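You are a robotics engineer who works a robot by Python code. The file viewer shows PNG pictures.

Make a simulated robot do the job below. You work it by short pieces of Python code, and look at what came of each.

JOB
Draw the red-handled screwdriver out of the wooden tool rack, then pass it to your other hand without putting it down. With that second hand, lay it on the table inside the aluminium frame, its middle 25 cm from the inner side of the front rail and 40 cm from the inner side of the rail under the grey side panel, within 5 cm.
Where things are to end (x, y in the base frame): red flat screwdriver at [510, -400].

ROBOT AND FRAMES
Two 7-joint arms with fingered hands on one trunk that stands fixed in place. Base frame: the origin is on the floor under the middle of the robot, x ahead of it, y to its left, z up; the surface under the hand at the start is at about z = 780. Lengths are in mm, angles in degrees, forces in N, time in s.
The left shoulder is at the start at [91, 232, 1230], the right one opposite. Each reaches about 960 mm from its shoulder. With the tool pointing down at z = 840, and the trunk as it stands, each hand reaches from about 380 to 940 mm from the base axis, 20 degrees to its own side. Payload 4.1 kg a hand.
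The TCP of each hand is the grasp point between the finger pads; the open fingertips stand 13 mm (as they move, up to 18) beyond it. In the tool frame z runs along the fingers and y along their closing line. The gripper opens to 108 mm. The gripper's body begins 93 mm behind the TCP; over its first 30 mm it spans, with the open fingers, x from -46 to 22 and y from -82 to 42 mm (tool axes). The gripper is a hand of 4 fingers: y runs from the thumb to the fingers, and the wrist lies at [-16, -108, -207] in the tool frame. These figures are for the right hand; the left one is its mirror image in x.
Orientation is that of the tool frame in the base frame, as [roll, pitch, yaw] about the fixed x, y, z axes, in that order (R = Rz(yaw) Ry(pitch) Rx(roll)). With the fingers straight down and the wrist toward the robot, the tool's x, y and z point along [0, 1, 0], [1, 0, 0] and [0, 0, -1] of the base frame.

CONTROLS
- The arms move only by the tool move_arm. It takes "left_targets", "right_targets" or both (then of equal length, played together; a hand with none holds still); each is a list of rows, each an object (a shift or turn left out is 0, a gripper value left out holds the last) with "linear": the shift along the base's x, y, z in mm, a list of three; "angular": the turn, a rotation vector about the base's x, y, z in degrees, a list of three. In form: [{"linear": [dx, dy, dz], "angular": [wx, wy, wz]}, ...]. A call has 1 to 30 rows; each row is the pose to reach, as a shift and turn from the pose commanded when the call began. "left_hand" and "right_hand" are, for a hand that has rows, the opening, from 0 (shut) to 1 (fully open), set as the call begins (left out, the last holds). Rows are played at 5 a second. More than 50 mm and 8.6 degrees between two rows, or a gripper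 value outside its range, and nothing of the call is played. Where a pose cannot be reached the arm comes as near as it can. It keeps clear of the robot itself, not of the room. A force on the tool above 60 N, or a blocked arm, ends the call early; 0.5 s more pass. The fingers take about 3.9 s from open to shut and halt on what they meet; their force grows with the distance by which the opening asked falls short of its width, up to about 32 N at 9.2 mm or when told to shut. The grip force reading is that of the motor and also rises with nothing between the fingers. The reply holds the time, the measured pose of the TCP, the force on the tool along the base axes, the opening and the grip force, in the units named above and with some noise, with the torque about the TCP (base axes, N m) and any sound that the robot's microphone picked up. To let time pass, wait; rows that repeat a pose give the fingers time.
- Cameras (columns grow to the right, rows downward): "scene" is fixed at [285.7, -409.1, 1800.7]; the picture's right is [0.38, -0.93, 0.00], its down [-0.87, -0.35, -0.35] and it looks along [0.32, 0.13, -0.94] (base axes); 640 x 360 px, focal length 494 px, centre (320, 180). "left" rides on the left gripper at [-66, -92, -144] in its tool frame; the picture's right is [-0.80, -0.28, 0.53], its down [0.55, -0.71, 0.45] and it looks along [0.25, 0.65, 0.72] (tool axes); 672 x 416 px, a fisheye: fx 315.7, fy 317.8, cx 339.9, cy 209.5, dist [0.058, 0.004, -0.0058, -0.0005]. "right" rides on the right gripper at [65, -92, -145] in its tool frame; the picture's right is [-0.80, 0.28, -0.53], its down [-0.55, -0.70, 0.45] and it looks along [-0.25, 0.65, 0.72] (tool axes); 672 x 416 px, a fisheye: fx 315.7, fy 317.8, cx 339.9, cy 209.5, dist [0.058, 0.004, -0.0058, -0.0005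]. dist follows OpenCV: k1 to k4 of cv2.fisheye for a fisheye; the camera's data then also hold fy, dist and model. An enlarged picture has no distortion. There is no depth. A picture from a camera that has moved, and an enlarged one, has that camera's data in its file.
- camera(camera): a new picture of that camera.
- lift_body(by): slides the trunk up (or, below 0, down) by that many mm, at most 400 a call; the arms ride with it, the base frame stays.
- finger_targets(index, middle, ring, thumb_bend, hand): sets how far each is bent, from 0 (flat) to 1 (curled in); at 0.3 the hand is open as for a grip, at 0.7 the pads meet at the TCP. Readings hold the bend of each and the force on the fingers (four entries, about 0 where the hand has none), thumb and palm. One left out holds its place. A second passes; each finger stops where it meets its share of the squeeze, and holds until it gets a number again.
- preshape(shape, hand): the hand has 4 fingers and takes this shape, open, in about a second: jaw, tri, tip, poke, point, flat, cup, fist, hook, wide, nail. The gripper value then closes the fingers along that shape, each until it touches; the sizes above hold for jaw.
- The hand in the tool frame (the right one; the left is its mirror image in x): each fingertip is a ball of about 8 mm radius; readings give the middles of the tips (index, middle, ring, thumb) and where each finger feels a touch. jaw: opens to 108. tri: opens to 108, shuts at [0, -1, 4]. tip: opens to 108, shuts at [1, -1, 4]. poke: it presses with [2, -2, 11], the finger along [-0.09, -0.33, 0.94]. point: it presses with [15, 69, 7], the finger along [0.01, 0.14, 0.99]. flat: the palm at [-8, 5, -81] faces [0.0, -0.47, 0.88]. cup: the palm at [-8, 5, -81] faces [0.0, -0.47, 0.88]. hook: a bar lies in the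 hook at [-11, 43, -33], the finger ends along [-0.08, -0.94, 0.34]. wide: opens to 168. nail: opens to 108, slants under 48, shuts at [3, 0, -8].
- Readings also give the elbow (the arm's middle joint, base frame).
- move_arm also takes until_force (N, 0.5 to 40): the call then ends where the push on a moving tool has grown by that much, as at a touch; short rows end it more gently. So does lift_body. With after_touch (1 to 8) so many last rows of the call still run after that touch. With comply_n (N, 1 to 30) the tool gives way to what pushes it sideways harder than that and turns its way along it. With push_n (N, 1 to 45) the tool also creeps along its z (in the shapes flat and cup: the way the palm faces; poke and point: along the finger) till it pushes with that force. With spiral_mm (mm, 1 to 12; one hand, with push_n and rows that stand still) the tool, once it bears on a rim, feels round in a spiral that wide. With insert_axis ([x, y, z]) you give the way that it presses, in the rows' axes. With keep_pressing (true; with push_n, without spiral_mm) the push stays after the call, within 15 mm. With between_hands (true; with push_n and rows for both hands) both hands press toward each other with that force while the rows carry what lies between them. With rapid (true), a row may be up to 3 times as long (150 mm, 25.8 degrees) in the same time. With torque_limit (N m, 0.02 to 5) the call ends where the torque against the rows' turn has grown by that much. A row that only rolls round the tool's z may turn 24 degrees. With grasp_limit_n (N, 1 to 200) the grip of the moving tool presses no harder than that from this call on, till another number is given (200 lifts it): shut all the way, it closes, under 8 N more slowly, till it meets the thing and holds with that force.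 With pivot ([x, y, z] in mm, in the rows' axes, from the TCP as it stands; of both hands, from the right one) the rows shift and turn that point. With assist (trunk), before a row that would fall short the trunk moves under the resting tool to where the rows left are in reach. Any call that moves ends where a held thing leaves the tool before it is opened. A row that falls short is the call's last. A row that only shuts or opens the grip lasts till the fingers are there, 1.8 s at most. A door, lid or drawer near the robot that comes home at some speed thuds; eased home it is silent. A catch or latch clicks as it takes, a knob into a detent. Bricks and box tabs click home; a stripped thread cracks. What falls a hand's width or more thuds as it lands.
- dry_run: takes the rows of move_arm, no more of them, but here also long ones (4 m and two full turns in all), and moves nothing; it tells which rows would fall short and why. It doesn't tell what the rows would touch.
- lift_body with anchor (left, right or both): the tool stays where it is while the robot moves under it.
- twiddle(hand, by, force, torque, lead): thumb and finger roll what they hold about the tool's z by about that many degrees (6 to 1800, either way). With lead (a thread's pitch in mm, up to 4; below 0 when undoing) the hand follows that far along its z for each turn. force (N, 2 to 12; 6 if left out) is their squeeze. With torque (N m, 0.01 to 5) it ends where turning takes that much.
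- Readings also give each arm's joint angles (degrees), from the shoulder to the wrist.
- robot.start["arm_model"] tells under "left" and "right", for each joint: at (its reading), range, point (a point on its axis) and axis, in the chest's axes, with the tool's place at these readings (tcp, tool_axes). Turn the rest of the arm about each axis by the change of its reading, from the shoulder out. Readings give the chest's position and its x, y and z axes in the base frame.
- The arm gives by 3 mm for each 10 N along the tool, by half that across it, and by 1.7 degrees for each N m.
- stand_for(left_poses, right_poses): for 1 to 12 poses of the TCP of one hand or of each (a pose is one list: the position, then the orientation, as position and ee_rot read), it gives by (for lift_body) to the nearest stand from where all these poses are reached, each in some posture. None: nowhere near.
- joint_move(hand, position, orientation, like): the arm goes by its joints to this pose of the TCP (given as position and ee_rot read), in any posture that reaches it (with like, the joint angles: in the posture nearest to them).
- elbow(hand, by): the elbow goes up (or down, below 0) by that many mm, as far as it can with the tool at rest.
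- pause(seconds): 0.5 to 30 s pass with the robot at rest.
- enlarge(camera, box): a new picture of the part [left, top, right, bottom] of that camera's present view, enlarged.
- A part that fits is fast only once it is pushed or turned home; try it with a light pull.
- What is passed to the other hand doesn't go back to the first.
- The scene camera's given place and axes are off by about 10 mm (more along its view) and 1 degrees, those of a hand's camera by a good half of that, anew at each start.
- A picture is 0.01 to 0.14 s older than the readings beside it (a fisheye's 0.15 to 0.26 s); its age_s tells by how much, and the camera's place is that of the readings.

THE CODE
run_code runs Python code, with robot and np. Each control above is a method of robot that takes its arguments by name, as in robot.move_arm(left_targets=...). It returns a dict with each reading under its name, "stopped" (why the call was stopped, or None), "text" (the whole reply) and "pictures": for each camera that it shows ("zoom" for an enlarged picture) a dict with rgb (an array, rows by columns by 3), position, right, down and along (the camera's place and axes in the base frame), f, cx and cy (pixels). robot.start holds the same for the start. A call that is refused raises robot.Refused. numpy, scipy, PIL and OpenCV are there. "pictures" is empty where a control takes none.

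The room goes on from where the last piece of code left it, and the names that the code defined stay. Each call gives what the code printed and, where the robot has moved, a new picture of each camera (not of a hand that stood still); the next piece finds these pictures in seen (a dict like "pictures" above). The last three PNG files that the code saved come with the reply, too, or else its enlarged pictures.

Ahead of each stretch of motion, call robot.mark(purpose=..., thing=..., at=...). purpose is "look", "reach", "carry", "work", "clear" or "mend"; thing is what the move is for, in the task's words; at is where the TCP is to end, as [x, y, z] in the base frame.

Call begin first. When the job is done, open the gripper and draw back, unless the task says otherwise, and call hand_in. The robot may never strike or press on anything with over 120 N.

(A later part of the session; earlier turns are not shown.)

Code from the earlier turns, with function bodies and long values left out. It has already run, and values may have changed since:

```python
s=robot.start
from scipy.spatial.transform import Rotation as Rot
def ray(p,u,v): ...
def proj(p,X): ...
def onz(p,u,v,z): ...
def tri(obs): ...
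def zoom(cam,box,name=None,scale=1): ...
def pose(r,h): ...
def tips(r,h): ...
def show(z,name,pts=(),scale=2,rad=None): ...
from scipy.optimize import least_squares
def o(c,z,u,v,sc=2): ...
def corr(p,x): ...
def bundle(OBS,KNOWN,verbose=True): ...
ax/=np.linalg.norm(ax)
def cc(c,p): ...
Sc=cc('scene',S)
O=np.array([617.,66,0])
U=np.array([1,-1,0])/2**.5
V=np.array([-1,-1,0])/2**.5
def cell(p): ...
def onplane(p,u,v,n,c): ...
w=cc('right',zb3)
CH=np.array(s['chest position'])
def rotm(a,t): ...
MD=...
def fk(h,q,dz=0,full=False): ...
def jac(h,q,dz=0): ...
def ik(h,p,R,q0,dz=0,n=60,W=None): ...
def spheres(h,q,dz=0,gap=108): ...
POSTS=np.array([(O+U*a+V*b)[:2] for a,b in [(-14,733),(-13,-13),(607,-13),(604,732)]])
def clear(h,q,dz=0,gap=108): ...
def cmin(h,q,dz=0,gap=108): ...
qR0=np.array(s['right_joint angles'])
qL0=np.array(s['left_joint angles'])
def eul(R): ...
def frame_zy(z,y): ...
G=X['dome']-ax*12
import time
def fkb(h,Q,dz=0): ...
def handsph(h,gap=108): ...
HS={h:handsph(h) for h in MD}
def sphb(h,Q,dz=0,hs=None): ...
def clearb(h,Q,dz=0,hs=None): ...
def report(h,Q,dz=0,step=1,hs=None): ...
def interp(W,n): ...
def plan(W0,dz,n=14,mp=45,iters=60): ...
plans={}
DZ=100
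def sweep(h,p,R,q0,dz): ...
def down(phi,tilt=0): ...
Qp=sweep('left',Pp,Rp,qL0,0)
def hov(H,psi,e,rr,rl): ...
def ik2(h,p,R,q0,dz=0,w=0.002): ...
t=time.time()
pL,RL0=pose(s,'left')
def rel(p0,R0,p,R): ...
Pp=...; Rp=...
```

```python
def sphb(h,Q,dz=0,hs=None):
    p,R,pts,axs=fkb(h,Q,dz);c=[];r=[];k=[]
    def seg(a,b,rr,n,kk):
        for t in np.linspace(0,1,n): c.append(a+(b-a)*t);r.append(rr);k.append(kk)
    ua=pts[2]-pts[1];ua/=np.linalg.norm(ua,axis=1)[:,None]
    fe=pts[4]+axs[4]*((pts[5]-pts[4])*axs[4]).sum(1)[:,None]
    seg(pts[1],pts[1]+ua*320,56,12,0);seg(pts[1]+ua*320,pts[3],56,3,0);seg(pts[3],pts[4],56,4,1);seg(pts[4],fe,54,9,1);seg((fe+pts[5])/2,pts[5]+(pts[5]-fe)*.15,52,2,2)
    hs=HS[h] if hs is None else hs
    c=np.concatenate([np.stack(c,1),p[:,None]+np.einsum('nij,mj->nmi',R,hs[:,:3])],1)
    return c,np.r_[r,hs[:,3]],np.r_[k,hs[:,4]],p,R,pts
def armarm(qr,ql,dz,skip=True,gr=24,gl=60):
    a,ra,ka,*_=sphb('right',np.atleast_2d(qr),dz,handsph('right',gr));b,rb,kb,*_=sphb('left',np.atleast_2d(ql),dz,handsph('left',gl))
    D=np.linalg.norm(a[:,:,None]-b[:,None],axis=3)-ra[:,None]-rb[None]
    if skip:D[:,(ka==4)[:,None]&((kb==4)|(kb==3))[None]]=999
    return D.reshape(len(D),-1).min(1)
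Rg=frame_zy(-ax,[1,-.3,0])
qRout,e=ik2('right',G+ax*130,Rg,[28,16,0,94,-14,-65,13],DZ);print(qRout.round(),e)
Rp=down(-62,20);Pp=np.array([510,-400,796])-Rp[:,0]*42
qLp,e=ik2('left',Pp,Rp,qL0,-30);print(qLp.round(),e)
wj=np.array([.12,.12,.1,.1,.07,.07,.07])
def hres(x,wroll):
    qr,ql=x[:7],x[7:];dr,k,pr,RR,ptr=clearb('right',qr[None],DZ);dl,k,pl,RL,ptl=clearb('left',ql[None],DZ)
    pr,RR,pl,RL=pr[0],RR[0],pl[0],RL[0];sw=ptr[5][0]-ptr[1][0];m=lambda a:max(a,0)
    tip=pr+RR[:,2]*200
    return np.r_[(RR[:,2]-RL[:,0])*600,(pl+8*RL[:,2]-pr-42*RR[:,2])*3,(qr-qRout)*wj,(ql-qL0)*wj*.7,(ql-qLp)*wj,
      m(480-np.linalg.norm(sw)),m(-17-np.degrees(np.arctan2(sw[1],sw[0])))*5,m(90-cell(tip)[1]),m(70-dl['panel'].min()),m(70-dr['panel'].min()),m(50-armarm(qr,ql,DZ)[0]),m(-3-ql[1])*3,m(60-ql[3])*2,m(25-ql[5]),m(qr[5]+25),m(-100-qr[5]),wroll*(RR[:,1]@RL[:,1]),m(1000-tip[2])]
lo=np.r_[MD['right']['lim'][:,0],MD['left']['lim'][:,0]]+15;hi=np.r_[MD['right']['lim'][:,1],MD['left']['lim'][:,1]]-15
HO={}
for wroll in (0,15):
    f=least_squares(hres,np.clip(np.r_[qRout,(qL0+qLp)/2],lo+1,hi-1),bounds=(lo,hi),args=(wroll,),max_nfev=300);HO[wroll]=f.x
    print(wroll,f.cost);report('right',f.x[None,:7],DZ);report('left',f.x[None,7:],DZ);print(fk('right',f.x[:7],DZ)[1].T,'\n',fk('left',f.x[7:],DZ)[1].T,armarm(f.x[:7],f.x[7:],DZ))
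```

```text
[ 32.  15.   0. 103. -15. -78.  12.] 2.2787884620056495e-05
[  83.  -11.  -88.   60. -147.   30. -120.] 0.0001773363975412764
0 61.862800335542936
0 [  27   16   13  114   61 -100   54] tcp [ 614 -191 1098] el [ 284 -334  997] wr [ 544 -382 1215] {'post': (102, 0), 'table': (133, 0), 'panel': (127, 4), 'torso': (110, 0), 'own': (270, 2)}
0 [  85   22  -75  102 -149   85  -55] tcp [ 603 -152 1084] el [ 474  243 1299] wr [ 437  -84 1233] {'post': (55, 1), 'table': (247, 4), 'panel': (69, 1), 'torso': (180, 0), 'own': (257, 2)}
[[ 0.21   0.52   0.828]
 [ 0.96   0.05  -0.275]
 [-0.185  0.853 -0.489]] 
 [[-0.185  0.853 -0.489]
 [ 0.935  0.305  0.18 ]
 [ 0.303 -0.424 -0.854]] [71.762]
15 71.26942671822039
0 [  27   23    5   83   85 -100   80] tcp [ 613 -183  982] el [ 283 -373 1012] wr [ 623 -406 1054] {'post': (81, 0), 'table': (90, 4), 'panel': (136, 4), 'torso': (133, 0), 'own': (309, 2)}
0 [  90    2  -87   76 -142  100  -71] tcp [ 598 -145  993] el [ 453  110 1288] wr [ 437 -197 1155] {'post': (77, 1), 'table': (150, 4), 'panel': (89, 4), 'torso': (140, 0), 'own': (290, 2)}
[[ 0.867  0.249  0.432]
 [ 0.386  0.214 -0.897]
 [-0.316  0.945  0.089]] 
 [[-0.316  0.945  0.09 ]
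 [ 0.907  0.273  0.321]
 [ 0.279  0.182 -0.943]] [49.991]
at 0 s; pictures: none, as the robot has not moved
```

```python
print([onz(w,u_,671,780).round() for u_ in (0,100,200,300,400)])
Rg=frame_zy(-ax,[1,-.15,0]);Ppre=G+ax*70
def plan(W0,dz,n=30,mp=42,iters=80,mg=9):
    lim=MD['right']['lim'];K=len(W0)
    def res(x):
        W=np.vstack([qR0,x.reshape(-1,7)]);Q=interp(W,n);d,k,p,R,pts=clearb('right',Q,dz)
        mpp=np.full(d['post'].shape,float(mp));mpp[:n,:15]=np.minimum(mp,17+2.0*np.arange(n))[:,None]
        f=lambda a:np.sqrt((np.maximum(a,0)**2).sum(1)+1e-9)
        ex=[]
        for i in range(K):
            pp=p[i*n:(i+1)*n+1];ex+=[max(0,np.linalg.norm(pp-np.linspace(pp[0],pp[-1],n+1),axis=1).max()-140),max(0,min(pp[0,2],pp[-1,2])-pp[:,2].min()-25)]
        Ls=np.linalg.norm(np.diff(p,axis=0),axis=1).sum()
        return np.r_[f(mpp-d['post']),f(50-d['table']),f(25-d['torso']),f(30-d['own']),np.diff(W,axis=0).ravel()*np.tile([.1,.1,.1,.1,.1,.1,.1],K),(p[-1]-Ppre)*1.0,(R[-1][:,2]+ax)*300,(R[-1][:,1]-Rg[:,1])*100,np.array(ex)*2,Ls*.02,np.diff(pts[5][::n],axis=0).ravel()*.02]
    lo,hi=np.tile(lim[:,0]+mg,K),np.tile(lim[:,1]-mg,K)
    f=least_squares(res,np.clip(np.ravel(W0),lo+.5,hi-.5),bounds=(lo,hi),max_nfev=iters)
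    return np.vstack([qR0,f.x.reshape(-1,7)]),f.cost
def summ(h,W,dz,hs=None):
    for i in range(len(W)-1):
        Q=np.linspace(W[i],W[i+1],80);d,k,p,R,pts=clearb(h,Q,dz,hs)
        print(' ',W[i+1].round().astype(int),'tcp',p[-1].round().astype(int),'len',int(np.linalg.norm(np.diff(p,axis=0),axis=1).sum()),{n:(int(v.min()),int(k[v.min(0).argmin()])) for n,v in d.items()})
t=time.time()
for dz in (100,150):
    qg,e=ik2('right',Ppre,Rg,[28,16,0,94,-14,-65,13],dz)
    for j,W0 in enumerate([[[-56,35,50,120,90,-91,28],[-56,8,12,130,90,-70,28],qg],[[-56,35,50,120,60,-91,28],[-56,8,12,130,90,-50,28],[-10,10,5,130,40,-50,20],qg],[[-56,45,45,115,60,-91,28],[-56,12,30,118,100,-80,28],[-50,6,5,130,80,-40,20],qg]]):
        W,c=plan(np.array(W0,float),dz);plans[dz,j]=W;print(dz,j,round(c),round(time.time()-t));summ('right',W,dz)
```

```text
[array([   5., -408.,  780.]), array([   6., -500.,  780.]), array([   6., -622.,  780.]), array([   7., -788.,  780.]), array([    8., -1031.,   780.])]
100 0 50368 6
  [ -57    4  105   65  155 -106  142] tcp [-301 -613 1137] len 718 {'post': (18, 0), 'table': (238, 3), 'panel': (548, 4), 'torso': (25, 0), 'own': (189, 5)}
  [ -57    3    1  131  142  -44 -123] tcp [ 275 -171  954] len 841 {'post': (-43, 3), 'table': (35, 2), 'panel': (382, 4), 'torso': (-10, 5), 'own': (220, 5)}
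  [ 64  -8  71 102  -6 -87 -81] tcp [ 711 -450 1081] len 620 {'post': (36, 1), 'table': (34, 2), 'panel': (233, 4), 'torso': (-10, 5), 'own': (228, 2)}
100 1 39492 13
  [ -53   60  138   56   94 -106  160] tcp [-140 -915 1396] len 731 {'post': (18, 0), 'table': (357, 0), 'panel': (548, 4), 'torso': (210, 0), 'own': (189, 5)}
  [-57  -1  13 128 155 -13 -78] tcp [ 280 -333  896] len 949 {'post': (-52, 2), 'table': (43, 4), 'panel': (495, 4), 'torso': (3, 0), 'own': (232, 2)}
  [ 24  21 -27 134  38 -76 -25] tcp [ 555  -34 1073] len 516 {'post': (32, 1), 'table': (44, 2), 'panel': (46, 4), 'torso': (3, 0), 'own': (220, 2)}
  [ 28  22  -3  97  -5 -69   9] tcp [ 747 -413 1051] len 439 {'post': (42, 4), 'table': (124, 0), 'panel': (42, 4), 'torso': (125, 0), 'own': (220, 2)}
100 2 1928 21
  [ -57    5   55   71  149 -106  -31] tcp [ -95 -425  899] len 600 {'post': (18, 0), 'table': (50, 2), 'panel': (548, 4), 'torso': (26, 0), 'own': (189, 5)}
  [ -57    4   10   98  155  -93 -130] tcp [ 112 -189  880] len 324 {'post': (38, 4), 'table': (48, 4), 'panel': (544, 4), 'torso': (21, 4), 'own': (232, 5)}
  [-56  17  -7 135 155  -5 -70] tcp [ 288 -187  926] len 187 {'post': (49, 1), 'table': (45, 1), 'panel': (400, 4), 'torso': (21, 4), 'own': (210, 2)}
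  [ 52 -14  51  96 -20 -64 -48] tcp [ 745 -417 1053] len 569 {'post': (40, 1), 'table': (44, 2), 'panel': (194, 4), 'torso': (22, 0), 'own': (210, 2)}
150 0 43090 26
  [ -57    4   87   62  155 -106   24] tcp [-230 -545 1095] len 656 {'post': (18, 0), 'table': (208, 3), 'panel': (548, 4), 'torso': (24, 0), 'own': (189, 5)}
  [-57   4  -5 123 154 -26 -72] tcp [ 274 -169  951] len 739 {'post': (-54, 3), 'table': (38, 2), 'panel': (402, 4), 'torso': (5, 5), 'own': (222, 4)}
  [ 40  -5  40 101   1 -76 -53] tcp [ 719 -425 1078] len 601 {'post': (69, 1), 'table': (38, 2), 'panel': (190, 4), 'torso': (5, 5), 'own': (239, 5)}
150 1 41948 36
  [-32  44 117  56 116 -78  45] tcp [ -74 -911 1277] len 659 {'post': (18, 0), 'table': (295, 1), 'panel': (548, 4), 'torso': (181, 0), 'own': (189, 5)}
  [-57   0   8 118 154 -29 -76] tcp [ 259 -266  913] len 896 {'post': (-43, 2), 'table': (40, 2), 'panel': (473, 4), 'torso': (8, 0), 'own': (253, 5)}
  [ 13  16   3 125  20 -71   7] tcp [ 636 -298 1095] len 508 {'post': (34, 1), 'table': (40, 2), 'panel': (183, 4), 'torso': (8, 0), 'own': (237, 2)}
  [ 25  31 -15  94  -5 -62  24] tcp [ 747 -414 1051] len 170 {'post': (48, 0), 'table': (140, 0), 'panel': (176, 4), 'torso': (96, 0), 'own': (237, 2)}
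150 2 1500 43
  [ -57   35   35   81  126 -106   49] tcp [ -33 -488  947] len 533 {'post': (18, 0), 'table': (64, 3), 'panel': (548, 4), 'torso': (134, 0), 'own': (189, 5)}
  [-57   4  26  99 147 -97  25] tcp [  64 -291  992] len 230 {'post': (41, 4), 'table': (49, 2), 'panel': (589, 0), 'torso': (24, 0), 'own': (198, 4)}
  [-57   5  -4 132 132   2 -10] tcp [ 294 -264  944] len 240 {'post': (40, 1), 'table': (49, 3), 'panel': (434, 4), 'torso': (24, 0), 'own': (198, 4)}
  [ 34  -4  26  93 -16 -59 -22] tcp [ 746 -414 1050] len 548 {'post': (76, 1), 'table': (55, 2), 'panel': (191, 4), 'torso': (24, 0), 'own': (230, 2)}
at 0 s; pictures: none, as the robot has not moved
```

```python
def costb(Ws,dz,n=24,mp=45):
    B,K1,_=Ws.shape;K=K1-1;t=np.linspace(0,1,n+1)[None,None,:,None]
    Q=(Ws[:,:-1,None]*(1-t)+Ws[:,1:,None]*t);d,k,p,R,pts=clearb('right',Q.reshape(-1,7),dz)
    sh=(B,K,n+1);dp=d['post'].reshape(*sh,-1).copy();dp[:,0,:,:15]+=np.maximum(0,mp-17-2.5*np.arange(n+1))[None,:,None]
    h=lambda a:(np.maximum(a,0)**2).sum((1,2))
    c=h(mp-dp.min(3))+h(55-d['table'].min(1).reshape(sh))+h(30-d['torso'].min(1).reshape(sh))+h(30-d['own'].min(1).reshape(sh))
    p=p.reshape(*sh,3);wr=pts[5].reshape(*sh,3)
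    line=p[:,:,:1]*(1-t)+p[:,:,-1:]*t
    c+=(np.maximum(np.linalg.norm(p-line,axis=3).max(2)-150,0)**2).sum(1)+(np.maximum(np.minimum(p[:,:,0,2],p[:,:,-1,2])-p[...,2].min(2)-25,0)**2).sum(1)*4
    c+=np.linalg.norm(np.diff(p,axis=2),axis=3).sum((1,2))*.5+np.linalg.norm(np.diff(wr,axis=2),axis=3).sum((1,2))*.5
    c+=np.linalg.norm(np.diff(Ws,axis=1),axis=2).sum(1)*2.5
    return c
def cma(f,x0,sig,lo,hi,lam=40,gens=150,seed=0):
    rng=np.random.default_rng(seed);N=len(x0);mu=lam//2;w_=np.log(mu+.5)-np.log(np.arange(1,mu+1));w_/=w_.sum();me=1/(w_**2).sum()
    cs=(me+2)/(N+me+5);cc_=4/(N+4);c1=2/((N+1.3)**2+me);cm=min(1-c1,2*(me-2+1/me)/((N+2)**2+me));ds=1+cs+2*max(0,np.sqrt((me-1)/(N+1))-1)
    m=x0.copy();Cv=np.eye(N);ps=np.zeros(N);pc=np.zeros(N);best=(1e18,None);chi=np.sqrt(N)*(1-1/(4*N))
    for g in range(gens):
        D,Bm=np.linalg.eigh(Cv);D=np.sqrt(np.maximum(D,1e-12));Z=rng.standard_normal((lam,N));Y=(Z*D)@Bm.T;Xs=m+sig*Y;Xc=np.clip(Xs,lo,hi)
        F=f(Xc)+((Xs-Xc)**2).sum(1)*3;i=np.argsort(F)[:mu]
        if F[i[0]]<best[0]:best=(F[i[0]],Xc[i[0]].copy())
        y=w_@Y[i];m=m+sig*y;ps=(1-cs)*ps+np.sqrt(cs*(2-cs)*me)*(Bm@(w_@Z[i]));pc=(1-cc_)*pc+np.sqrt(cc_*(2-cc_)*me)*y
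        Cv=(1-c1-cm)*Cv+c1*np.outer(pc,pc)+cm*(Y[i].T*w_)@Y[i];sig*=np.exp(cs/ds*(np.linalg.norm(ps)/chi-1))
    return best
def search(W0,qg,dz,seed=0,sig=12,gens=110,mg=8):
    K=len(W0);lim=MD['right']['lim']
    mk=lambda Xs:np.concatenate([np.tile(qR0,(len(Xs),1,1)),Xs.reshape(len(Xs),K,7),np.tile(qg,(len(Xs),1,1))],1)
    c,x=cma(lambda Xs:costb(mk(Xs),dz),np.ravel(W0).astype(float),sig,np.tile(lim[:,0]+mg,K),np.tile(lim[:,1]-mg,K),gens=gens,seed=seed,lam=32)
    return mk(x[None])[0],c
t=time.time()
for dz in (200,):
    qg,e=ik2('right',Ppre,Rg,[25,16,0,84,-14,-55,13],dz)
    for j,W0 in enumerate([[[-56,25,40,90,90,-91,28],[-56,8,5,115,90,-70,28]],[[-56,35,45,90,90,-91,28],[-56,8,15,100,90,-80,28],[-50,8,0,125,70,-20,20]],[[-56,35,45,90,40,-91,28],[-56,8,15,100,20,-90,28],[-30,10,0,135,0,-60,20]]]):
        W,c=search(np.array(W0),qg,dz);plans[dz,j]=W;print(dz,j,round(c),round(time.time()-t));summ('right',W,dz)
```

```text
200 0 23240 12
  [-58  46  53  82 156 -55  52] tcp [ 162 -774 1181] len 375 {'post': (18, 0), 'table': (290, 4), 'panel': (548, 4), 'torso': (168, 0), 'own': (189, 5)}
  [ 108  -15  108  121   42 -103   58] tcp [ 629 -282 1645] len 895 {'post': (-55, 0), 'table': (202, 0), 'panel': (170, 0), 'torso': (90, 0), 'own': (254, 2)}
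  [ 23  16  -2  88 -12 -54  11] tcp [ 747 -414 1051] len 693 {'post': (90, 0), 'table': (206, 4), 'panel': (170, 0), 'torso': (90, 0), 'own': (254, 2)}
200 1 4589 27
  [ -58   27   25   82   98 -107   19] tcp [-169 -385  917] len 756 {'post': (18, 0), 'table': (51, 4), 'panel': (548, 4), 'torso': (107, 0), 'own': (189, 5)}
  [-58  39 -34 123   7 -78  37] tcp [-139 -326  826] len 202 {'post': (43, 2), 'table': (81, 2), 'panel': (590, 0), 'torso': (64, 1), 'own': (233, 2)}
  [-20  13 -26 136  41 -76 -49] tcp [320 -68 933] len 556 {'post': (57, 2), 'table': (47, 4), 'panel': (252, 4), 'torso': (16, 4), 'own': (216, 2)}
  [ 23  16  -2  88 -12 -54  11] tcp [ 747 -414 1051] len 587 {'post': (41, 0), 'table': (78, 4), 'panel': (186, 4), 'torso': (33, 1), 'own': (216, 2)}
200 2 6059 40
  [ -58   52    3   68  123 -107    3] tcp [-197 -465  994] len 718 {'post': (18, 0), 'table': (96, 4), 'panel': (548, 4), 'torso': (186, 0), 'own': (189, 5)}
  [ -58    7  -16  136    0 -107    7] tcp [ -71 -273  898] len 407 {'post': (40, 2), 'table': (79, 2), 'panel': (574, 1), 'torso': (23, 1), 'own': (189, 2)}
  [  23   -3    0  136  -74 -107   24] tcp [ 416 -405 1256] len 699 {'post': (31, 4), 'table': (26, 4), 'panel': (291, 1), 'torso': (23, 1), 'own': (137, 2)}
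  [ 23  16  -2  88 -12 -54  11] tcp [ 747 -414 1051] len 418 {'post': (90, 0), 'table': (199, 0), 'panel': (193, 4), 'torso': (35, 0), 'own': (137, 2)}
at 0 s; pictures: none, as the robot has not moved
```

```python
import os; print(os.cpu_count())
t=time.time()
for dz in (200,):
    qg,e=ik2('right',Ppre,Rg,[25,16,0,84,-14,-55,13],dz)
    for j,W0 in enumerate([plans[150,2][1:-1],[[-57,30,42,85,100,-100,28],[-57,8,20,112,100,-85,25],[-45,8,-2,132,75,0,20]],[[-57,18,42,88,120,-100,28],[-57,6,-2,128,110,-50,20]],[[-57,25,40,88,100,-100,28],[-57,8,0,110,90,-60,25],[-15,10,0,132,30,-20,15]]]):
        W,c=search(np.array(W0),qg,dz,sig=4,gens=130);plans[dz,10+j]=W;print(dz,j,round(c),round(time.time()-t));summ('right',W,dz)
```

```text
2
200 0 3352 16
  [ -58   48   26   89  118 -104   45] tcp [ -32 -498 1005] len 527 {'post': (18, 0), 'table': (122, 4), 'panel': (548, 4), 'torso': (174, 0), 'own': (189, 5)}
  [-58   7   8 103 150 -80  23] tcp [ 121 -224 1030] len 332 {'post': (47, 4), 'table': (83, 2), 'panel': (507, 4), 'torso': (36, 0), 'own': (236, 4)}
  [-42   6  -5 121 130   6  -5] tcp [ 372 -263  939] len 279 {'post': (44, 1), 'table': (57, 4), 'panel': (379, 4), 'torso': (34, 0), 'own': (236, 4)}
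  [ 23  16  -2  88 -12 -54  11] tcp [ 747 -414 1051] len 517 {'post': (47, 0), 'table': (58, 4), 'panel': (169, 4), 'torso': (35, 0), 'own': (257, 2)}
200 1 3350 31
  [ -58   24   41   85  114 -102   26] tcp [ -72 -455  960] len 604 {'post': (18, 0), 'table': (80, 4), 'panel': (548, 4), 'torso': (98, 0), 'own': (189, 5)}
  [-58   6   5 111 138 -69  31] tcp [ 157 -191 1016] len 366 {'post': (44, 5), 'table': (66, 3), 'panel': (467, 4), 'torso': (32, 0), 'own': (242, 4)}
  [-40   8  -7 123 108  12  15] tcp [ 389 -288  961] len 281 {'post': (49, 1), 'table': (54, 4), 'panel': (383, 4), 'torso': (32, 0), 'own': (258, 2)}
  [ 23  16  -2  88 -12 -54  11] tcp [ 747 -414 1051] len 486 {'post': (43, 0), 'table': (84, 4), 'panel': (171, 4), 'torso': (45, 0), 'own': (258, 2)}
200 2 5414 42
  [ -58   32    4   98   77 -107   49] tcp [-192 -329  903] len 800 {'post': (18, 0), 'table': (42, 4), 'panel': (548, 4), 'torso': (125, 0), 'own': (189, 5)}
  [-58   8  -4 129 156  14  20] tcp [ 260 -305  947] len 539 {'post': (36, 1), 'table': (43, 4), 'panel': (473, 4), 'torso': (22, 2), 'own': (227, 2)}
  [ 23  16  -2  88 -12 -54  11] tcp [ 747 -414 1051] len 624 {'post': (38, 0), 'table': (58, 4), 'panel': (179, 4), 'torso': (22, 2), 'own': (227, 2)}
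200 3 3216 57
  [ -58   28   35   91  106 -102   40] tcp [ -68 -443  948] len 612 {'post': (18, 0), 'table': (74, 4), 'panel': (548, 4), 'torso': (110, 0), 'own': (189, 5)}
  [-58   5   2 111 140 -53  20] tcp [ 187 -194  977] len 368 {'post': (45, 5), 'table': (54, 3), 'panel': (449, 4), 'torso': (29, 0), 'own': (249, 4)}
  [ -6  12  -2 128  47 -43   9] tcp [ 558 -185 1096] len 434 {'post': (45, 1), 'table': (64, 2), 'panel': (174, 4), 'torso': (29, 0), 'own': (242, 2)}
  [ 23  16  -2  88 -12 -54  11] tcp [ 747 -414 1051] len 319 {'post': (46, 0), 'table': (169, 0), 'panel': (160, 4), 'torso': (77, 0), 'own': (242, 2)}
at 0 s; pictures: none, as the robot has not moved
```

```python
DZ=190
qRout,e=ik2('right',G+ax*130,Rg,[28,16,0,94,-14,-65,13],DZ);print(qRout.round(),e)
def hres(x,wroll,emin):
    qr,ql=x[:7],x[7:];dr,k,pr,RR,ptr=clearb('right',qr[None],DZ);dl,k,pl,RL,ptl=clearb('left',ql[None],DZ)
    pr,RR,pl,RL=pr[0],RR[0],pl[0],RL[0];sw=ptr[5][0]-ptr[1][0];m=lambda a:max(a,0)
    tip=pr+RR[:,2]*200
    return np.r_[(RR[:,2]-RL[:,0])*600,(pl+8*RL[:,2]-pr-42*RR[:,2])*3,(qr-qRout)*wj*1.3,(ql-qL0)*wj*.7,(ql-qLp)*wj,
      m(480-np.linalg.norm(sw)),m(-14-np.degrees(np.arctan2(sw[1],sw[0])))*5,m(90-cell(tip)[1]),m(90-dl['panel'].min()),m(90-dl['post'].min()),m(70-dr['panel'].min()),m(60-armarm(qr,ql,DZ)[0]),m(0-ql[1])*3,m(60-ql[3])*2,m(25-ql[5]),m(ql[5]-88),m(qr[5]+25),m(-85-qr[5]),wroll*(RR[:,1]@RL[:,1]),m(1000-tip[2]),m(np.sin(np.radians(emin))+RR[2,2])*200]
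for wroll,emin in ((0,40),(0,60),(6,50)):
    f=least_squares(hres,np.clip(np.r_[qRout,(qL0+qLp)/2],lo+6,hi-6),bounds=(lo+5,hi-5),args=(wroll,emin),max_nfev=400);HO[wroll,emin]=f.x
    print(wroll,emin,f.cost);report('right',f.x[None,:7],DZ);report('left',f.x[None,7:],DZ);print(fk('right',f.x[:7],DZ)[1].T,'\n',fk('left',f.x[7:],DZ)[1].T,armarm(f.x[:7],f.x[7:],DZ))
    pl,RL=fk('left',f.x[7:],DZ);qw,e=ik2('left',pl-RL[:,2]*90,RL,f.x[7:],DZ);report('left',qw[None],DZ)
```

```text
[ 24.  17.  -3.  99. -11. -66.   9.] 1.406849897235981e-05
0 40 100.4725681722449
0 [ 17  23   1 119  80 -85  19] tcp [ 528 -132 1128] el [ 217 -383 1070] wr [ 516 -340 1235] {'post': (40, 0), 'table': (205, 0), 'panel': (135, 4), 'torso': (125, 0), 'own': (266, 2)}
0 [  69   35  -72  116 -144   71  -46] tcp [ 513  -98 1107] el [ 442  355 1314] wr [ 403   25 1273] {'post': (89, 1), 'table': (247, 4), 'panel': (102, 1), 'torso': (204, 0), 'own': (226, 2)}
[[-0.433  0.49   0.757]
 [ 0.833  0.538  0.128]
 [-0.345  0.686 -0.641]] 
 [[-0.345  0.686 -0.641]
 [ 0.939  0.262 -0.225]
 [ 0.014 -0.679 -0.734]] [67.807]
0 [  72   47  -68  124 -134   70  -49] tcp [ 512  -37 1173] el [ 425  418 1368] wr [ 402   87 1339] {'post': (59, 3), 'table': (313, 4), 'panel': (71, 3), 'torso': (212, 2), 'own': (198, 2)}
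0 60 152.4675599806318
0 [ 39  63 -26 119  93 -87  26] tcp [ 521 -257 1174] el [ 280 -549 1291] wr [ 548 -355 1385] {'post': (16, 0), 'table': (316, 4), 'panel': (230, 4), 'torso': (239, 0), 'own': (266, 2)}
0 [  35   13  -46  100 -144   40  -67] tcp [ 502 -245 1138] el [ 319  275 1099] wr [ 423  -30 1188] {'post': (89, 1), 'table': (257, 4), 'panel': (101, 1), 'torso': (114, 0), 'own': (259, 2)}
[[-0.484  0.798  0.358]
 [ 0.734  0.593 -0.331]
 [-0.477  0.103 -0.873]] 
 [[-0.477  0.103 -0.873]
 [ 0.872 -0.072 -0.485]
 [-0.112 -0.992 -0.055]] [67.353]
0 [  34   26  -45  106 -133   36  -71] tcp [ 512 -155 1143] el [ 313  362 1119] wr [ 433   59 1193] {'post': (55, 1), 'table': (262, 4), 'panel': (69, 1), 'torso': (155, 0), 'own': (245, 2)}
6 50 122.08418415895453
0 [ 19  29   1 119  94 -85  -5] tcp [ 506 -144 1153] el [ 230 -420 1095] wr [ 523 -351 1261] {'post': (30, 0), 'table': (230, 0), 'panel': (151, 4), 'torso': (149, 0), 'own': (233, 5)}
0 [  63   38  -68  118 -144   57  -49] tcp [ 495 -113 1125] el [ 421  386 1287] wr [ 404   53 1264] {'post': (89, 1), 'table': (258, 4), 'panel': (102, 1), 'torso': (208, 0), 'own': (221, 2)}
[[-0.8    0.29   0.525]
 [ 0.524  0.764  0.377]
 [-0.292  0.577 -0.763]] 
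 [[-0.292  0.577 -0.763]
 [ 0.953  0.104 -0.286]
 [-0.086 -0.81  -0.58 ]] [67.176]
0 [  65   52  -65  124 -133   52  -54] tcp [ 502  -40 1177] el [ 396  457 1344] wr [ 412  125 1316] {'post': (57, 3), 'table': (310, 4), 'panel': (69, 3), 'torso': (222, 2), 'own': (198, 2)}
at 0 s; pictures: none, as the robot has not moved
```

```python
def hov2(H,psi,e,rr,rl):
    psi,e=np.radians([psi,e]);d=np.array([np.cos(e)*np.cos(psi),np.cos(e)*np.sin(psi),-np.sin(e)]);y=np.array([np.sin(psi),-np.cos(psi),0])
    RR=rotm(d,np.radians(rr))@frame_zy(d,y);RL=rotm(d,np.radians(rl))@np.array([d,y,np.cross(d,y)]).T
    return np.array(H)-42*d,RR,np.array(H,float)-8*RL[:,2],RL
pr,RR,pl,RL=hov2([655,-265,1085],80,45,0,20);print(RR.T,RL.T)
q,e=ik2('right',pr,RR,[27,20,0,100,55,-85,40],DZ);report('right',sweep('right',pr,RR,q,DZ),DZ,6)
q,e=ik2('left',pl,RL,qL0,DZ);print('L');report('left',sweep('left',pl,RL,q,DZ),DZ,10)
qLa=qL0.copy()
for dz in np.linspace(0,DZ,10): qLa,e=ik('left',*fk('left',qL0),qLa,dz)
print('anchored');report('left',qL0[None],0);report('left',qLa[None],DZ)
LO,LR,*_=sphb('left',qLa[None],DZ);LO=LO[0,26::2];LR=LR[26::2]
def costb2(Ws,n=24,mp=48):
    B,K1,_=Ws.shape;K=K1-1;t=np.linspace(0,1,n+1)[None,:,None];c=np.zeros(B)
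    for i in range(K):
        dz=0 if i==0 else DZ
        Q=(Ws[:,i,None]*(1-t)+Ws[:,i+1,None]*t).reshape(-1,7);d,k,p,R,pts=clearb('right',Q,dz);sh=(B,n+1)
        dp=d['post'].reshape(*sh,-1).copy()
        if i==0:dp[:,:,:15]+=np.maximum(0,mp-17-1.5*np.arange(n+1))[None,:,None]
        h=lambda a:(np.maximum(a,0)**2).sum(1)
        c+=h(mp-dp.min(2))+h((100 if i==0 else 60)-d['table'].min(1).reshape(sh))+h(32-d['torso'].min(1).reshape(sh))+h(30-d['own'].min(1).reshape(sh))
        if i>=K-2:
            hc=np.stack([p,p+R@[0,60,0],p+R@[65,-92,-145]],1);c+=h(110-(np.linalg.norm(hc[:,:,None]-LO,axis=3)-LR).min((1,2)).reshape(sh))
        p=p.reshape(*sh,3);wr=pts[5].reshape(*sh,3);line=p[:,:1]*(1-t)+p[:,-1:]*t
        if i==0:c+=np.maximum(wr[:,-1,2]-1240,0)**2
        c+=np.maximum(np.linalg.norm(p-line,axis=2).max(1)-150,0)**2+np.maximum(np.minimum(p[:,0,2],p[:,-1,2])-p[...,2].min(1)-20,0)**2*4
        c+=np.linalg.norm(np.diff(p,axis=1),axis=2).sum(1)*.5+np.linalg.norm(np.diff(wr,axis=1),axis=2).sum(1)*.5
    return c+np.linalg.norm(np.diff(Ws,axis=1),axis=2).sum(1)*2.5
qg,e=ik2('right',Ppre,Rg,[25,16,0,84,-14,-55,13],DZ)
lim=MD['right']['lim']
for j,W0 in enumerate([[[-50,45,48,112,98,-98,32],[-57,28,35,91,106,-102,40],[-57,6,2,111,140,-53,20],[-15,10,-2,128,60,-20,9]],[[-57,50,40,105,100,-100,32],[-57,8,12,100,130,-85,25],[-42,8,-6,123,108,10,15]]]):
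    K=len(W0);mk=lambda Xs:np.concatenate([np.tile(qR0,(len(Xs),1,1)),Xs.reshape(len(Xs),K,7),np.tile(qg,(len(Xs),1,1))],1)
    c,x=cma(lambda Xs:costb2(mk(Xs)),np.ravel(W0).astype(float),4,np.tile(lim[:,0]+8,K),np.tile(lim[:,1]-8,K),gens=200,lam=32)
    W=mk(x[None])[0];plans['f',j]=W;print(j,round(c));summ('right',W[:2],0);summ('right',W[1:],DZ)
```

```text
[[ 0.123  0.696  0.707]
 [ 0.985 -0.174 -0.   ]
 [ 0.123  0.696 -0.707]] [[ 0.123  0.696 -0.707]
 [ 0.883 -0.401 -0.242]
 [-0.452 -0.595 -0.664]]
0 [ 53  80 -84  99 -26   1 168] tcp [ 650 -294 1115] el [ 250 -584 1386] wr [ 516 -431 1250] {'post': (0, 0), 'table': (267, 4), 'panel': (181, 4), 'torso': (254, 0), 'own': (264, 2)}
6 [ 51  80 -82 105   7  -5 134] tcp [ 650 -294 1115] el [ 245 -586 1382] wr [ 516 -431 1250] {'post': (-2, 0), 'table': (267, 4), 'panel': (181, 4), 'torso': (254, 0), 'own': (267, 2)}
12 [ 41  78 -67 110  36 -14 103] tcp [ 650 -294 1115] el [ 232 -589 1354] wr [ 516 -431 1250] {'post': (-12, 0), 'table': (267, 4), 'panel': (181, 4), 'torso': (255, 0), 'own': (269, 2)}
18 [ 26  70 -41 112  54 -29  77] tcp [ 650 -294 1115] el [ 209 -581 1282] wr [ 516 -431 1250] {'post': (-26, 0), 'table': (267, 4), 'panel': (181, 4), 'torso': (248, 0), 'own': (271, 2)}
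24 [ 16  49 -13 112  57 -53  57] tcp [ 650 -294 1115] el [ 196 -520 1164] wr [ 516 -431 1250] {'post': (-24, 0), 'table': (267, 4), 'panel': (181, 4), 'torso': (208, 0), 'own': (272, 2)}
30 [ 18  23   9 111  49 -79  38] tcp [ 650 -294 1115] el [ 224 -388 1075] wr [ 516 -431 1250] {'post': (44, 0), 'table': (211, 0), 'panel': (181, 4), 'torso': (127, 0), 'own': (272, 2)}
36 [ 30   1  32 109  33 -99  17] tcp [ 650 -294 1115] el [ 289 -244 1076] wr [ 516 -431 1250] {'post': (130, 0), 'table': (212, 0), 'panel': (181, 4), 'torso': (62, 0), 'own': (270, 2)}
42 [  48  -12   59  106   13 -109   -6] tcp [ 650 -294 1115] el [ 358 -149 1147] wr [ 516 -431 1250] {'post': (131, 0), 'table': (267, 4), 'panel': (181, 4), 'torso': (63, 0), 'own': (256, 5)}
48 [  70  -14   88  102   -8 -109  -29] tcp [ 650 -294 1115] el [ 414 -109 1247] wr [ 516 -431 1250] {'post': (133, 0), 'table': (267, 4), 'panel': (181, 4), 'torso': (93, 0), 'own': (235, 5)}
54 [  89   -6  117   97  -29 -101  -51] tcp [ 650 -294 1115] el [ 454 -121 1362] wr [ 516 -431 1250] {'post': (136, 0), 'table': (267, 4), 'panel': (181, 4), 'torso': (122, 0), 'own': (227, 5)}
60 [103  11 144  93 -50 -84 -70] tcp [ 650 -294 1115] el [ 468 -191 1476] wr [ 516 -431 1250] {'post': (137, 0), 'table': (267, 4), 'panel': (181, 4), 'torso': (142, 0), 'own': (237, 5)}
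L
0 [  83   10 -103   46  -27   27 -169] tcp [ 659 -260 1090] el [ 463  171 1342] wr [ 659  -82 1243] {'post': (-38, 1), 'table': (228, 4), 'panel': (-26, 1), 'torso': (156, 0), 'own': (321, 2)}
10 [  69    5  -58   39  -85   46 -155] tcp [ 659 -260 1090] el [ 438  165 1263] wr [ 659  -82 1243] {'post': (-33, 1), 'table': (228, 4), 'panel': (-24, 1), 'torso': (138, 0), 'own': (319, 2)}
20 [  57  -11   -5   42 -137   66 -163] tcp [ 659 -260 1090] el [ 387  108 1202] wr [ 659  -82 1243] {'post': (8, 1), 'table': (228, 4), 'panel': (-20, 1), 'torso': (83, 0), 'own': (321, 2)}
anchored
0 [  99   35  -64  100 -112   96  -97] tcp [ 556  -54 1136] el [ 458  294 1323] wr [ 447  -37 1342] {'post': (51, 1), 'table': (310, 4), 'panel': (55, 4), 'torso': (188, 0), 'own': (250, 2)}
0 [  85   29  -76  104 -130   87  -87] tcp [ 556  -54 1136] el [ 471  290 1403] wr [ 447  -37 1342] {'post': (46, 1), 'table': (310, 4), 'panel': (55, 4), 'torso': (193, 0), 'own': (248, 2)}
0 3600
  [ -52   72   47   79  132 -106   24] tcp [ 153 -654  993] len 281 {'post': (18, 0), 'table': (102, 4), 'panel': (548, 4), 'torso': (234, 0), 'own': (189, 5)}
  [-58  33  17  87 122 -98  30] tcp [ -58 -370  938] len 449 {'post': (48, 4), 'table': (67, 3), 'panel': (589, 0), 'torso': (128, 0), 'own': (217, 4)}
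  [-58   6   0 116 136 -46  16] tcp [ 210 -188  978] len 341 {'post': (47, 5), 'table': (61, 3), 'panel': (430, 4), 'torso': (31, 4), 'own': (244, 4)}
  [ -5   9   4 125  53 -31  -8] tcp [ 595 -240 1117] len 452 {'post': (47, 1), 'table': (67, 2), 'panel': (198, 4), 'torso': (32, 0), 'own': (252, 2)}
  [ 23  17  -2  89 -11 -56  10] tcp [ 747 -414 1051] len 270 {'post': (57, 0), 'table': (158, 0), 'panel': (160, 4), 'torso': (67, 0), 'own': (252, 2)}
1 4316
  [ -58   77   46   97   81 -107   36] tcp [  89 -749  972] len 396 {'post': (18, 0), 'table': (98, 4), 'panel': (548, 4), 'torso': (238, 0), 'own': (189, 5)}
  [-58   6   6  91 156 -87  13] tcp [  73 -225  984] len 639 {'post': (44, 4), 'table': (73, 2), 'panel': (547, 4), 'torso': (28, 4), 'own': (238, 4)}
  [-21   6  -7 136 134  25  11] tcp [ 503 -252 1169] len 526 {'post': (43, 1), 'table': (55, 3), 'panel': (269, 4), 'torso': (28, 4), 'own': (219, 2)}
  [ 23  17  -2  89 -11 -56  10] tcp [ 747 -414 1051] len 483 {'post': (58, 0), 'table': (158, 0), 'panel': (107, 4), 'torso': (49, 0), 'own': (219, 2)}
at 0 s; pictures: none, as the robot has not moved
```

```python
print('stand foot',onz(w,880/2,1085/2,780),'scale',onz(w,712/2,1165/2,795))
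def cost3(Ws):
    c=costb2(Ws);B=len(Ws);t=np.linspace(0,1,7)[None,:,None]
    for i in (0,1):
        Q=(Ws[:,i,None]*(1-t)+Ws[:,i+1,None]*t).reshape(-1,7);cs,r,k,p,R,pts=sphb('right',Q,0)
        c+=(np.maximum(-745-(cs[...,1]-r).min(1),0).reshape(B,-1)**2).sum(1)*.5
        if i==0:
            wz=pts[5].reshape(B,7,3)[:,-1,2];c+=np.maximum(wz-1270,0)**2-np.maximum(wz-1240,0)**2
    return c
W0=[[-45,55,50,122,98,-98,30],[-57,28,35,91,106,-102,40],[-57,6,2,111,140,-53,20],[-8,10,2,126,55,-30,0]]
for j in (2,3):
    K=len(W0);mk=lambda Xs:np.concatenate([np.tile(qR0,(len(Xs),1,1)),Xs.reshape(len(Xs),K,7),np.tile(qg,(len(Xs),1,1))],1)
    c,x=cma(lambda Xs:cost3(mk(Xs)),np.ravel(W0).astype(float),4,np.tile(lim[:,0]+8,K),np.tile(lim[:,1]-8,K),gens=220,lam=32,seed=j)
    W=mk(x[None])[0];plans['f',j]=W;print(j,round(c));summ('right',W[:2],0);summ('right',W[1:],DZ)
report('right',interp(W[:2],6),0);report('right',interp(W[1:],5),DZ)
```

```text
stand foot [  204.845 -1208.735   780.   ] scale [ 107.893 -873.987  795.   ]
2 4200
  [ -58   77   48  119  103 -107   36] tcp [ 138 -583  977] len 271 {'post': (18, 0), 'table': (97, 4), 'panel': (548, 4), 'torso': (238, 0), 'own': (189, 5)}
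  [ -58    7   29  112   93 -107   30] tcp [ -41 -265  931] len 476 {'post': (46, 4), 'table': (96, 3), 'panel': (590, 0), 'torso': (35, 0), 'own': (201, 4)}
  [-58   6   1 112 142 -45  14] tcp [ 204 -207  963] len 259 {'post': (46, 1), 'table': (70, 3), 'panel': (446, 4), 'torso': (31, 4), 'own': (220, 4)}
  [ -7   9   1 127  55 -27  -4] tcp [ 578 -216 1130] len 451 {'post': (46, 1), 'table': (59, 3), 'panel': (197, 4), 'torso': (31, 0), 'own': (246, 2)}
  [ 23  17  -2  89 -11 -56  10] tcp [ 747 -414 1051] len 305 {'post': (56, 0), 'table': (158, 0), 'panel': (153, 4), 'torso': (67, 0), 'own': (246, 2)}
3 4211
  [ -51   73   48  120   86 -107   27] tcp [ 162 -638  971] len 273 {'post': (18, 0), 'table': (98, 4), 'panel': (548, 4), 'torso': (236, 0), 'own': (189, 5)}
  [ -58    6   29  112   90 -105   32] tcp [ -41 -266  916] len 531 {'post': (47, 4), 'table': (76, 4), 'panel': (589, 0), 'torso': (32, 0), 'own': (218, 4)}
  [-58   6   1 113 143 -42  10] tcp [ 210 -211  958] len 267 {'post': (47, 1), 'table': (65, 3), 'panel': (447, 4), 'torso': (30, 4), 'own': (230, 4)}
  [ -4  12   0 125  57 -35  -7] tcp [ 586 -190 1118] len 440 {'post': (47, 1), 'table': (59, 3), 'panel': (165, 4), 'torso': (31, 0), 'own': (251, 2)}
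  [ 23  17  -2  89 -11 -56  10] tcp [ 747 -414 1051] len 308 {'post': (47, 0), 'table': (159, 0), 'panel': (144, 4), 'torso': (77, 0), 'own': (251, 2)}
0 [-29  70  63 142  88 -91  28] tcp [ 343 -517 1124] el [ -30 -602 1122] wr [ 234 -533 1331] {'post': (18, 0), 'table': (257, 0), 'panel': (548, 4), 'torso': (243, 0), 'own': (189, 5)}
1 [-33  70  60 138  88 -94  28] tcp [ 326 -541 1092] el [ -41 -601 1130] wr [ 247 -555 1312] {'post': (25, 0), 'table': (257, 4), 'panel': (581, 4), 'torso': (242, 0), 'own': (204, 5)}
2 [-36  71  58 134  87 -97  28] tcp [ 303 -564 1062] el [ -51 -600 1139] wr [ 256 -578 1291] {'post': (30, 0), 'table': (217, 4), 'panel': (586, 0), 'torso': (241, 0), 'own': (217, 5)}
3 [-40  71  55 131  87 -99  27] tcp [ 275 -586 1033] el [ -61 -599 1148] wr [ 262 -601 1267] {'post': (36, 0), 'table': (181, 4), 'panel': (586, 0), 'torso': (240, 0), 'own': (223, 4)}
4 [ -44   72   53  127   87 -102   27] tcp [ 242 -605 1008] el [ -70 -597 1158] wr [ 263 -624 1241] {'post': (41, 0), 'table': (148, 4), 'panel': (587, 0), 'torso': (239, 0), 'own': (221, 4)}
5 [ -47   73   50  123   87 -104   27] tcp [ 204 -623  987] el [ -79 -596 1168] wr [ 259 -646 1214] {'post': (45, 0), 'table': (120, 4), 'panel': (588, 0), 'torso': (238, 0), 'own': (220, 4)}
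6 [ -51   73   48  120   86 -107   27] tcp [ 162 -638  971] el [ -86 -594 1178] wr [ 249 -669 1187] {'post': (49, 0), 'table': (98, 4), 'panel': (589, 0), 'torso': (236, 0), 'own': (218, 4)}
0 [ -51   73   48  120   86 -107   27] tcp [ 162 -638 1161] el [ -86 -594 1368] wr [ 249 -669 1377] {'post': (49, 0), 'table': (288, 4), 'panel': (589, 0), 'torso': (236, 0), 'own': (218, 4)}
1 [ -52   60   44  118   87 -107   28] tcp [  89 -604 1089] el [-146 -553 1312] wr [ 169 -691 1292] {'post': (79, 0), 'table': (211, 4), 'panel': (589, 0), 'torso': (209, 0), 'own': (220, 4)}
2 [ -54   46   40  117   88 -106   29] tcp [  28 -543 1025] el [-196 -495 1263] wr [  87 -682 1205] {'post': (77, 4), 'table': (140, 4), 'panel': (589, 0), 'torso': (172, 0), 'own': (223, 4)}
3 [ -55   33   36  115   88 -106   30] tcp [ -17 -462  973] el [-232 -421 1223] wr [  12 -642 1121] {'post': (47, 4), 'table': (84, 4), 'panel': (589, 0), 'torso': (130, 0), 'own': (225, 4)}
4 [ -57   20   32  114   89 -105   31] tcp [ -41 -367  937] el [-253 -338 1192] wr [ -50 -574 1046] {'post': (52, 5), 'table': (85, 4), 'panel': (589, 0), 'torso': (83, 0), 'own': (228, 4)}
5 [ -58    6   29  112   90 -105   32] tcp [ -41 -266  916] el [-255 -248 1174] wr [ -92 -484  984] {'post': (62, 5), 'table': (101, 3), 'panel': (590, 0), 'torso': (32, 0), 'own': (230, 4)}
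6 [-58   6  23 112 100 -92  28] tcp [  24 -237  921] el [-254 -246 1172] wr [ -73 -446  959] {'post': (49, 5), 'table': (85, 3), 'panel': (590, 0), 'torso': (32, 0), 'own': (252, 4)}
7 [-58   6  17 113 111 -80  23] tcp [  85 -217  935] el [-253 -243 1170] wr [ -55 -405  941] {'post': (47, 1), 'table': (76, 3), 'panel': (547, 4), 'torso': (32, 0), 'own': (274, 4)}
8 [-58   6  12 113 122 -67  19] tcp [ 137 -209  951] el [-252 -240 1169] wr [ -39 -361  929] {'post': (49, 1), 'table': (73, 3), 'panel': (502, 4), 'torso': (32, 0), 'own': (272, 2)}
9 [-58   6   6 113 132 -55  15] tcp [ 179 -209  960] el [-251 -237 1168] wr [ -25 -316  923] {'post': (61, 1), 'table': (71, 3), 'panel': (468, 4), 'torso': (32, 0), 'own': (269, 2)}
10 [-58   6   1 113 143 -42  10] tcp [ 210 -211  958] el [-250 -233 1167] wr [ -14 -272  924] {'post': (81, 1), 'table': (65, 3), 'panel': (447, 4), 'torso': (31, 0), 'own': (266, 2)}
11 [-47   7   0 115 126 -41   7] tcp [ 280 -179  957] el [-201 -257 1115] wr [  79 -294  920] {'post': (47, 1), 'table': (64, 3), 'panel': (374, 4), 'torso': (38, 0), 'own': (267, 2)}
12 [-36   8   0 118 109 -39   3] tcp [ 352 -163  964] el [-141 -278 1073] wr [ 174 -313  939] {'post': (58, 1), 'table': (69, 2), 'panel': (312, 4), 'torso': (50, 0), 'own': (266, 2)}
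13 [-25   9   0 120  92 -38   0] tcp [ 430 -162  987] el [ -73 -296 1042] wr [ 264 -327  981] {'post': (62, 1), 'table': (111, 2), 'panel': (255, 4), 'torso': (61, 0), 'own': (263, 2)}
14 [-15  11   0 123  74 -36  -3] tcp [ 512 -173 1036] el [   0 -309 1024] wr [ 342 -334 1046] {'post': (59, 1), 'table': (166, 1), 'panel': (204, 4), 'torso': (71, 0), 'own': (258, 2)}
15 [ -4  12   0 125  57 -35  -7] tcp [ 586 -190 1118] el [  76 -318 1020] wr [ 402 -335 1127] {'post': (51, 0), 'table': (160, 0), 'panel': (165, 4), 'torso': (77, 0), 'own': (251, 2)}
16 [  2  13   0 118  43 -39  -3] tcp [ 630 -222 1077] el [ 114 -324 1024] wr [ 438 -346 1131] {'post': (48, 0), 'table': (160, 0), 'panel': (148, 4), 'torso': (82, 0), 'own': (259, 2)}
17 [  7  14  -1 111  30 -43   0] tcp [ 669 -263 1048] el [ 152 -328 1031] wr [ 474 -354 1140] {'post': (55, 0), 'table': (167, 0), 'panel': (144, 4), 'torso': (85, 0), 'own': (266, 2)}
18 [ 13  15  -1 104  16 -48   3] tcp [ 702 -311 1032] el [ 189 -332 1042] wr [ 508 -358 1155] {'post': (62, 0), 'table': (177, 4), 'panel': (151, 4), 'torso': (91, 0), 'own': (272, 2)}
19 [ 18  16  -1  96   2 -52   7] tcp [ 728 -363 1033] el [ 225 -335 1056] wr [ 541 -358 1173] {'post': (75, 0), 'table': (184, 4), 'panel': (168, 4), 'torso': (99, 0), 'own': (278, 2)}
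20 [ 23  17  -2  89 -11 -56  10] tcp [ 747 -414 1051] el [ 259 -336 1073] wr [ 573 -355 1195] {'post': (90, 0), 'table': (206, 4), 'panel': (193, 4), 'torso': (108, 0), 'own': (283, 2)}
at 0 s; pictures: none, as the robot has not moved
```

```python
W=plans['f',3].copy()
W[1]=[-48,69,50,124,86,-103,28]
summ('right',W[:2],0);summ('right',W[1:3],DZ)
OFF={h:np.array(s[h+'_position'])-fk(h,np.array(s[h+'_joint angles']))[0] for h in MD};print(OFF)
def st(r,hs=('left','right')):
    print('t',r['time'],'stopped',r['stopped'],'chest',r['chest position'])
    for h in hs: print(h,r[h+'_position'],r[h+'_ee_rot'],'q',r[h+'_joint angles'],'el',r[h+'_elbow'],'F',r[h+'_wrist_force'],'gap',r[h+'_finger_gap'],r[h+'_grip_force'])
def curdz(r): return r['chest position'][2]-CH[2]
def jm(h,q,dz):
    p,R=fk(h,np.array(q,float),dz);p=p+OFF[h]
    return robot.joint_move(hand=h,position=[float(v) for v in p],orientation=eul(R),like=[float(v) for v in q])
THING='red-handled screwdriver'
def mark(purpose,at): robot.mark(purpose=purpose,thing=THING,at=[float(round(v)) for v in at])
mark('reach',G)
r=jm('right',W[1],0);st(r);print(r['text'][:300])
```

```text
[ -48   69   50  124   86 -103   28] tcp [ 193 -618  971] len 242 {'post': (18, 0), 'table': (104, 4), 'panel': (548, 4), 'torso': (231, 0), 'own': (189, 5)}
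  [ -58    6   29  112   90 -105   32] tcp [ -41 -266  916] len 528 {'post': (22, 4), 'table': (69, 4), 'panel': (588, 0), 'torso': (32, 0), 'own': (223, 4)}
{'left': array([ 4.773, -1.274, -2.468]), 'right': array([ 3.574, -0.781, -4.018])}
t 1.9 stopped None chest [3.6, -0.8, 1204.4]
left [560.4, -55.1, 1133.3] [-179.9, -0.1, 90.0] q [98.8, 34.6, -64.3, 100.1, -112.1, 95.9, -96.8] el [457.9, 296.2, 1321.8] F [0.1, -0.2, -0.4] gap 107.5 0.0
right [196.7, -618.1, 968.2] [-138.3, 0.6, 67.8] q [-47.9, 69.0, 50.1, 124.2, 86.0, -103.1, 28.1] el [-94.8, -585.7, 1151.2] F [-0.7, -0.4, 1.1] gap 108.0 0.1
time: 1.9
left_position: [560.4, -55.1, 1133.3]
left_ee_rot: [-179.9, -0.1, 90.0]
left_wrist_force: [0.1, -0.2, -0.4]
left_torque: [-0.01, 0.01, 0.01]
left_finger_gap: 107.5
left_grip_force: 0.0
left_shape: jaw
left_bend: [0.3, 0.3, 0.3, 0.3]
left_finger forces: [0.0, 0.0, 0.0, 0.0, 0.0, 0.0]
left_f
at 2 s; pictures: scene, right
```

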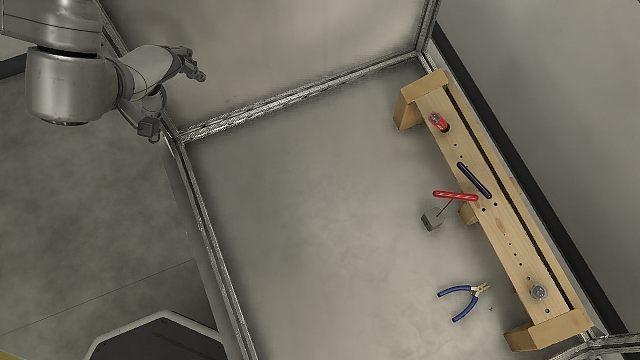

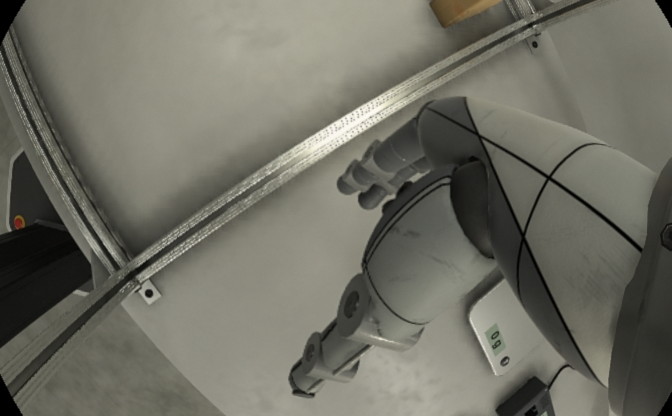

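```python
r1=r
q1=np.array(r['right_joint angles']);report('right',q1[None],0);print(r['chest axes'])
w2=zoom('right',[0,0,672,416]);w2c=cc('right',w2)
show(w2c,'a.png',[np.r_[POSTS[0],zz] for zz in range(800,1200,50)])
print([onz(w2c,u_,671,780).round() for u_ in (0,100,200,300,400,500)])
print([ (zz,proj(w2c,np.r_[POSTS[0],zz]).round()) for zz in range(1000,1200,50)])
```

```text
0 [ -48   69   50  124   86 -103   28] tcp [ 193 -617  972] el [ -95 -587 1153] wr [ 240 -650 1199] {'post': (54, 0), 'table': (105, 4), 'panel': (588, 0), 'torso': (231, 0), 'own': (223, 4)}
[[1.0, -0.0001, -0.0025], [0.0001, 1.0, 0.0022], [0.0025, -0.0022, 1.0]]
[array([-584., -138.,  780.]), array([-651., -293.,  780.]), array([-741., -499.,  780.]), array([-867., -788.,  780.]), array([-1056., -1219.,   780.]), array([-1368., -1933.,   780.])]
[(1000, array([ 67., 490.])), (1050, array([-121.,  633.])), (1100, array([-1838.,  1939.])), (1150, array([ 996., -217.]))]
at 2 s; pictures: a.png
```

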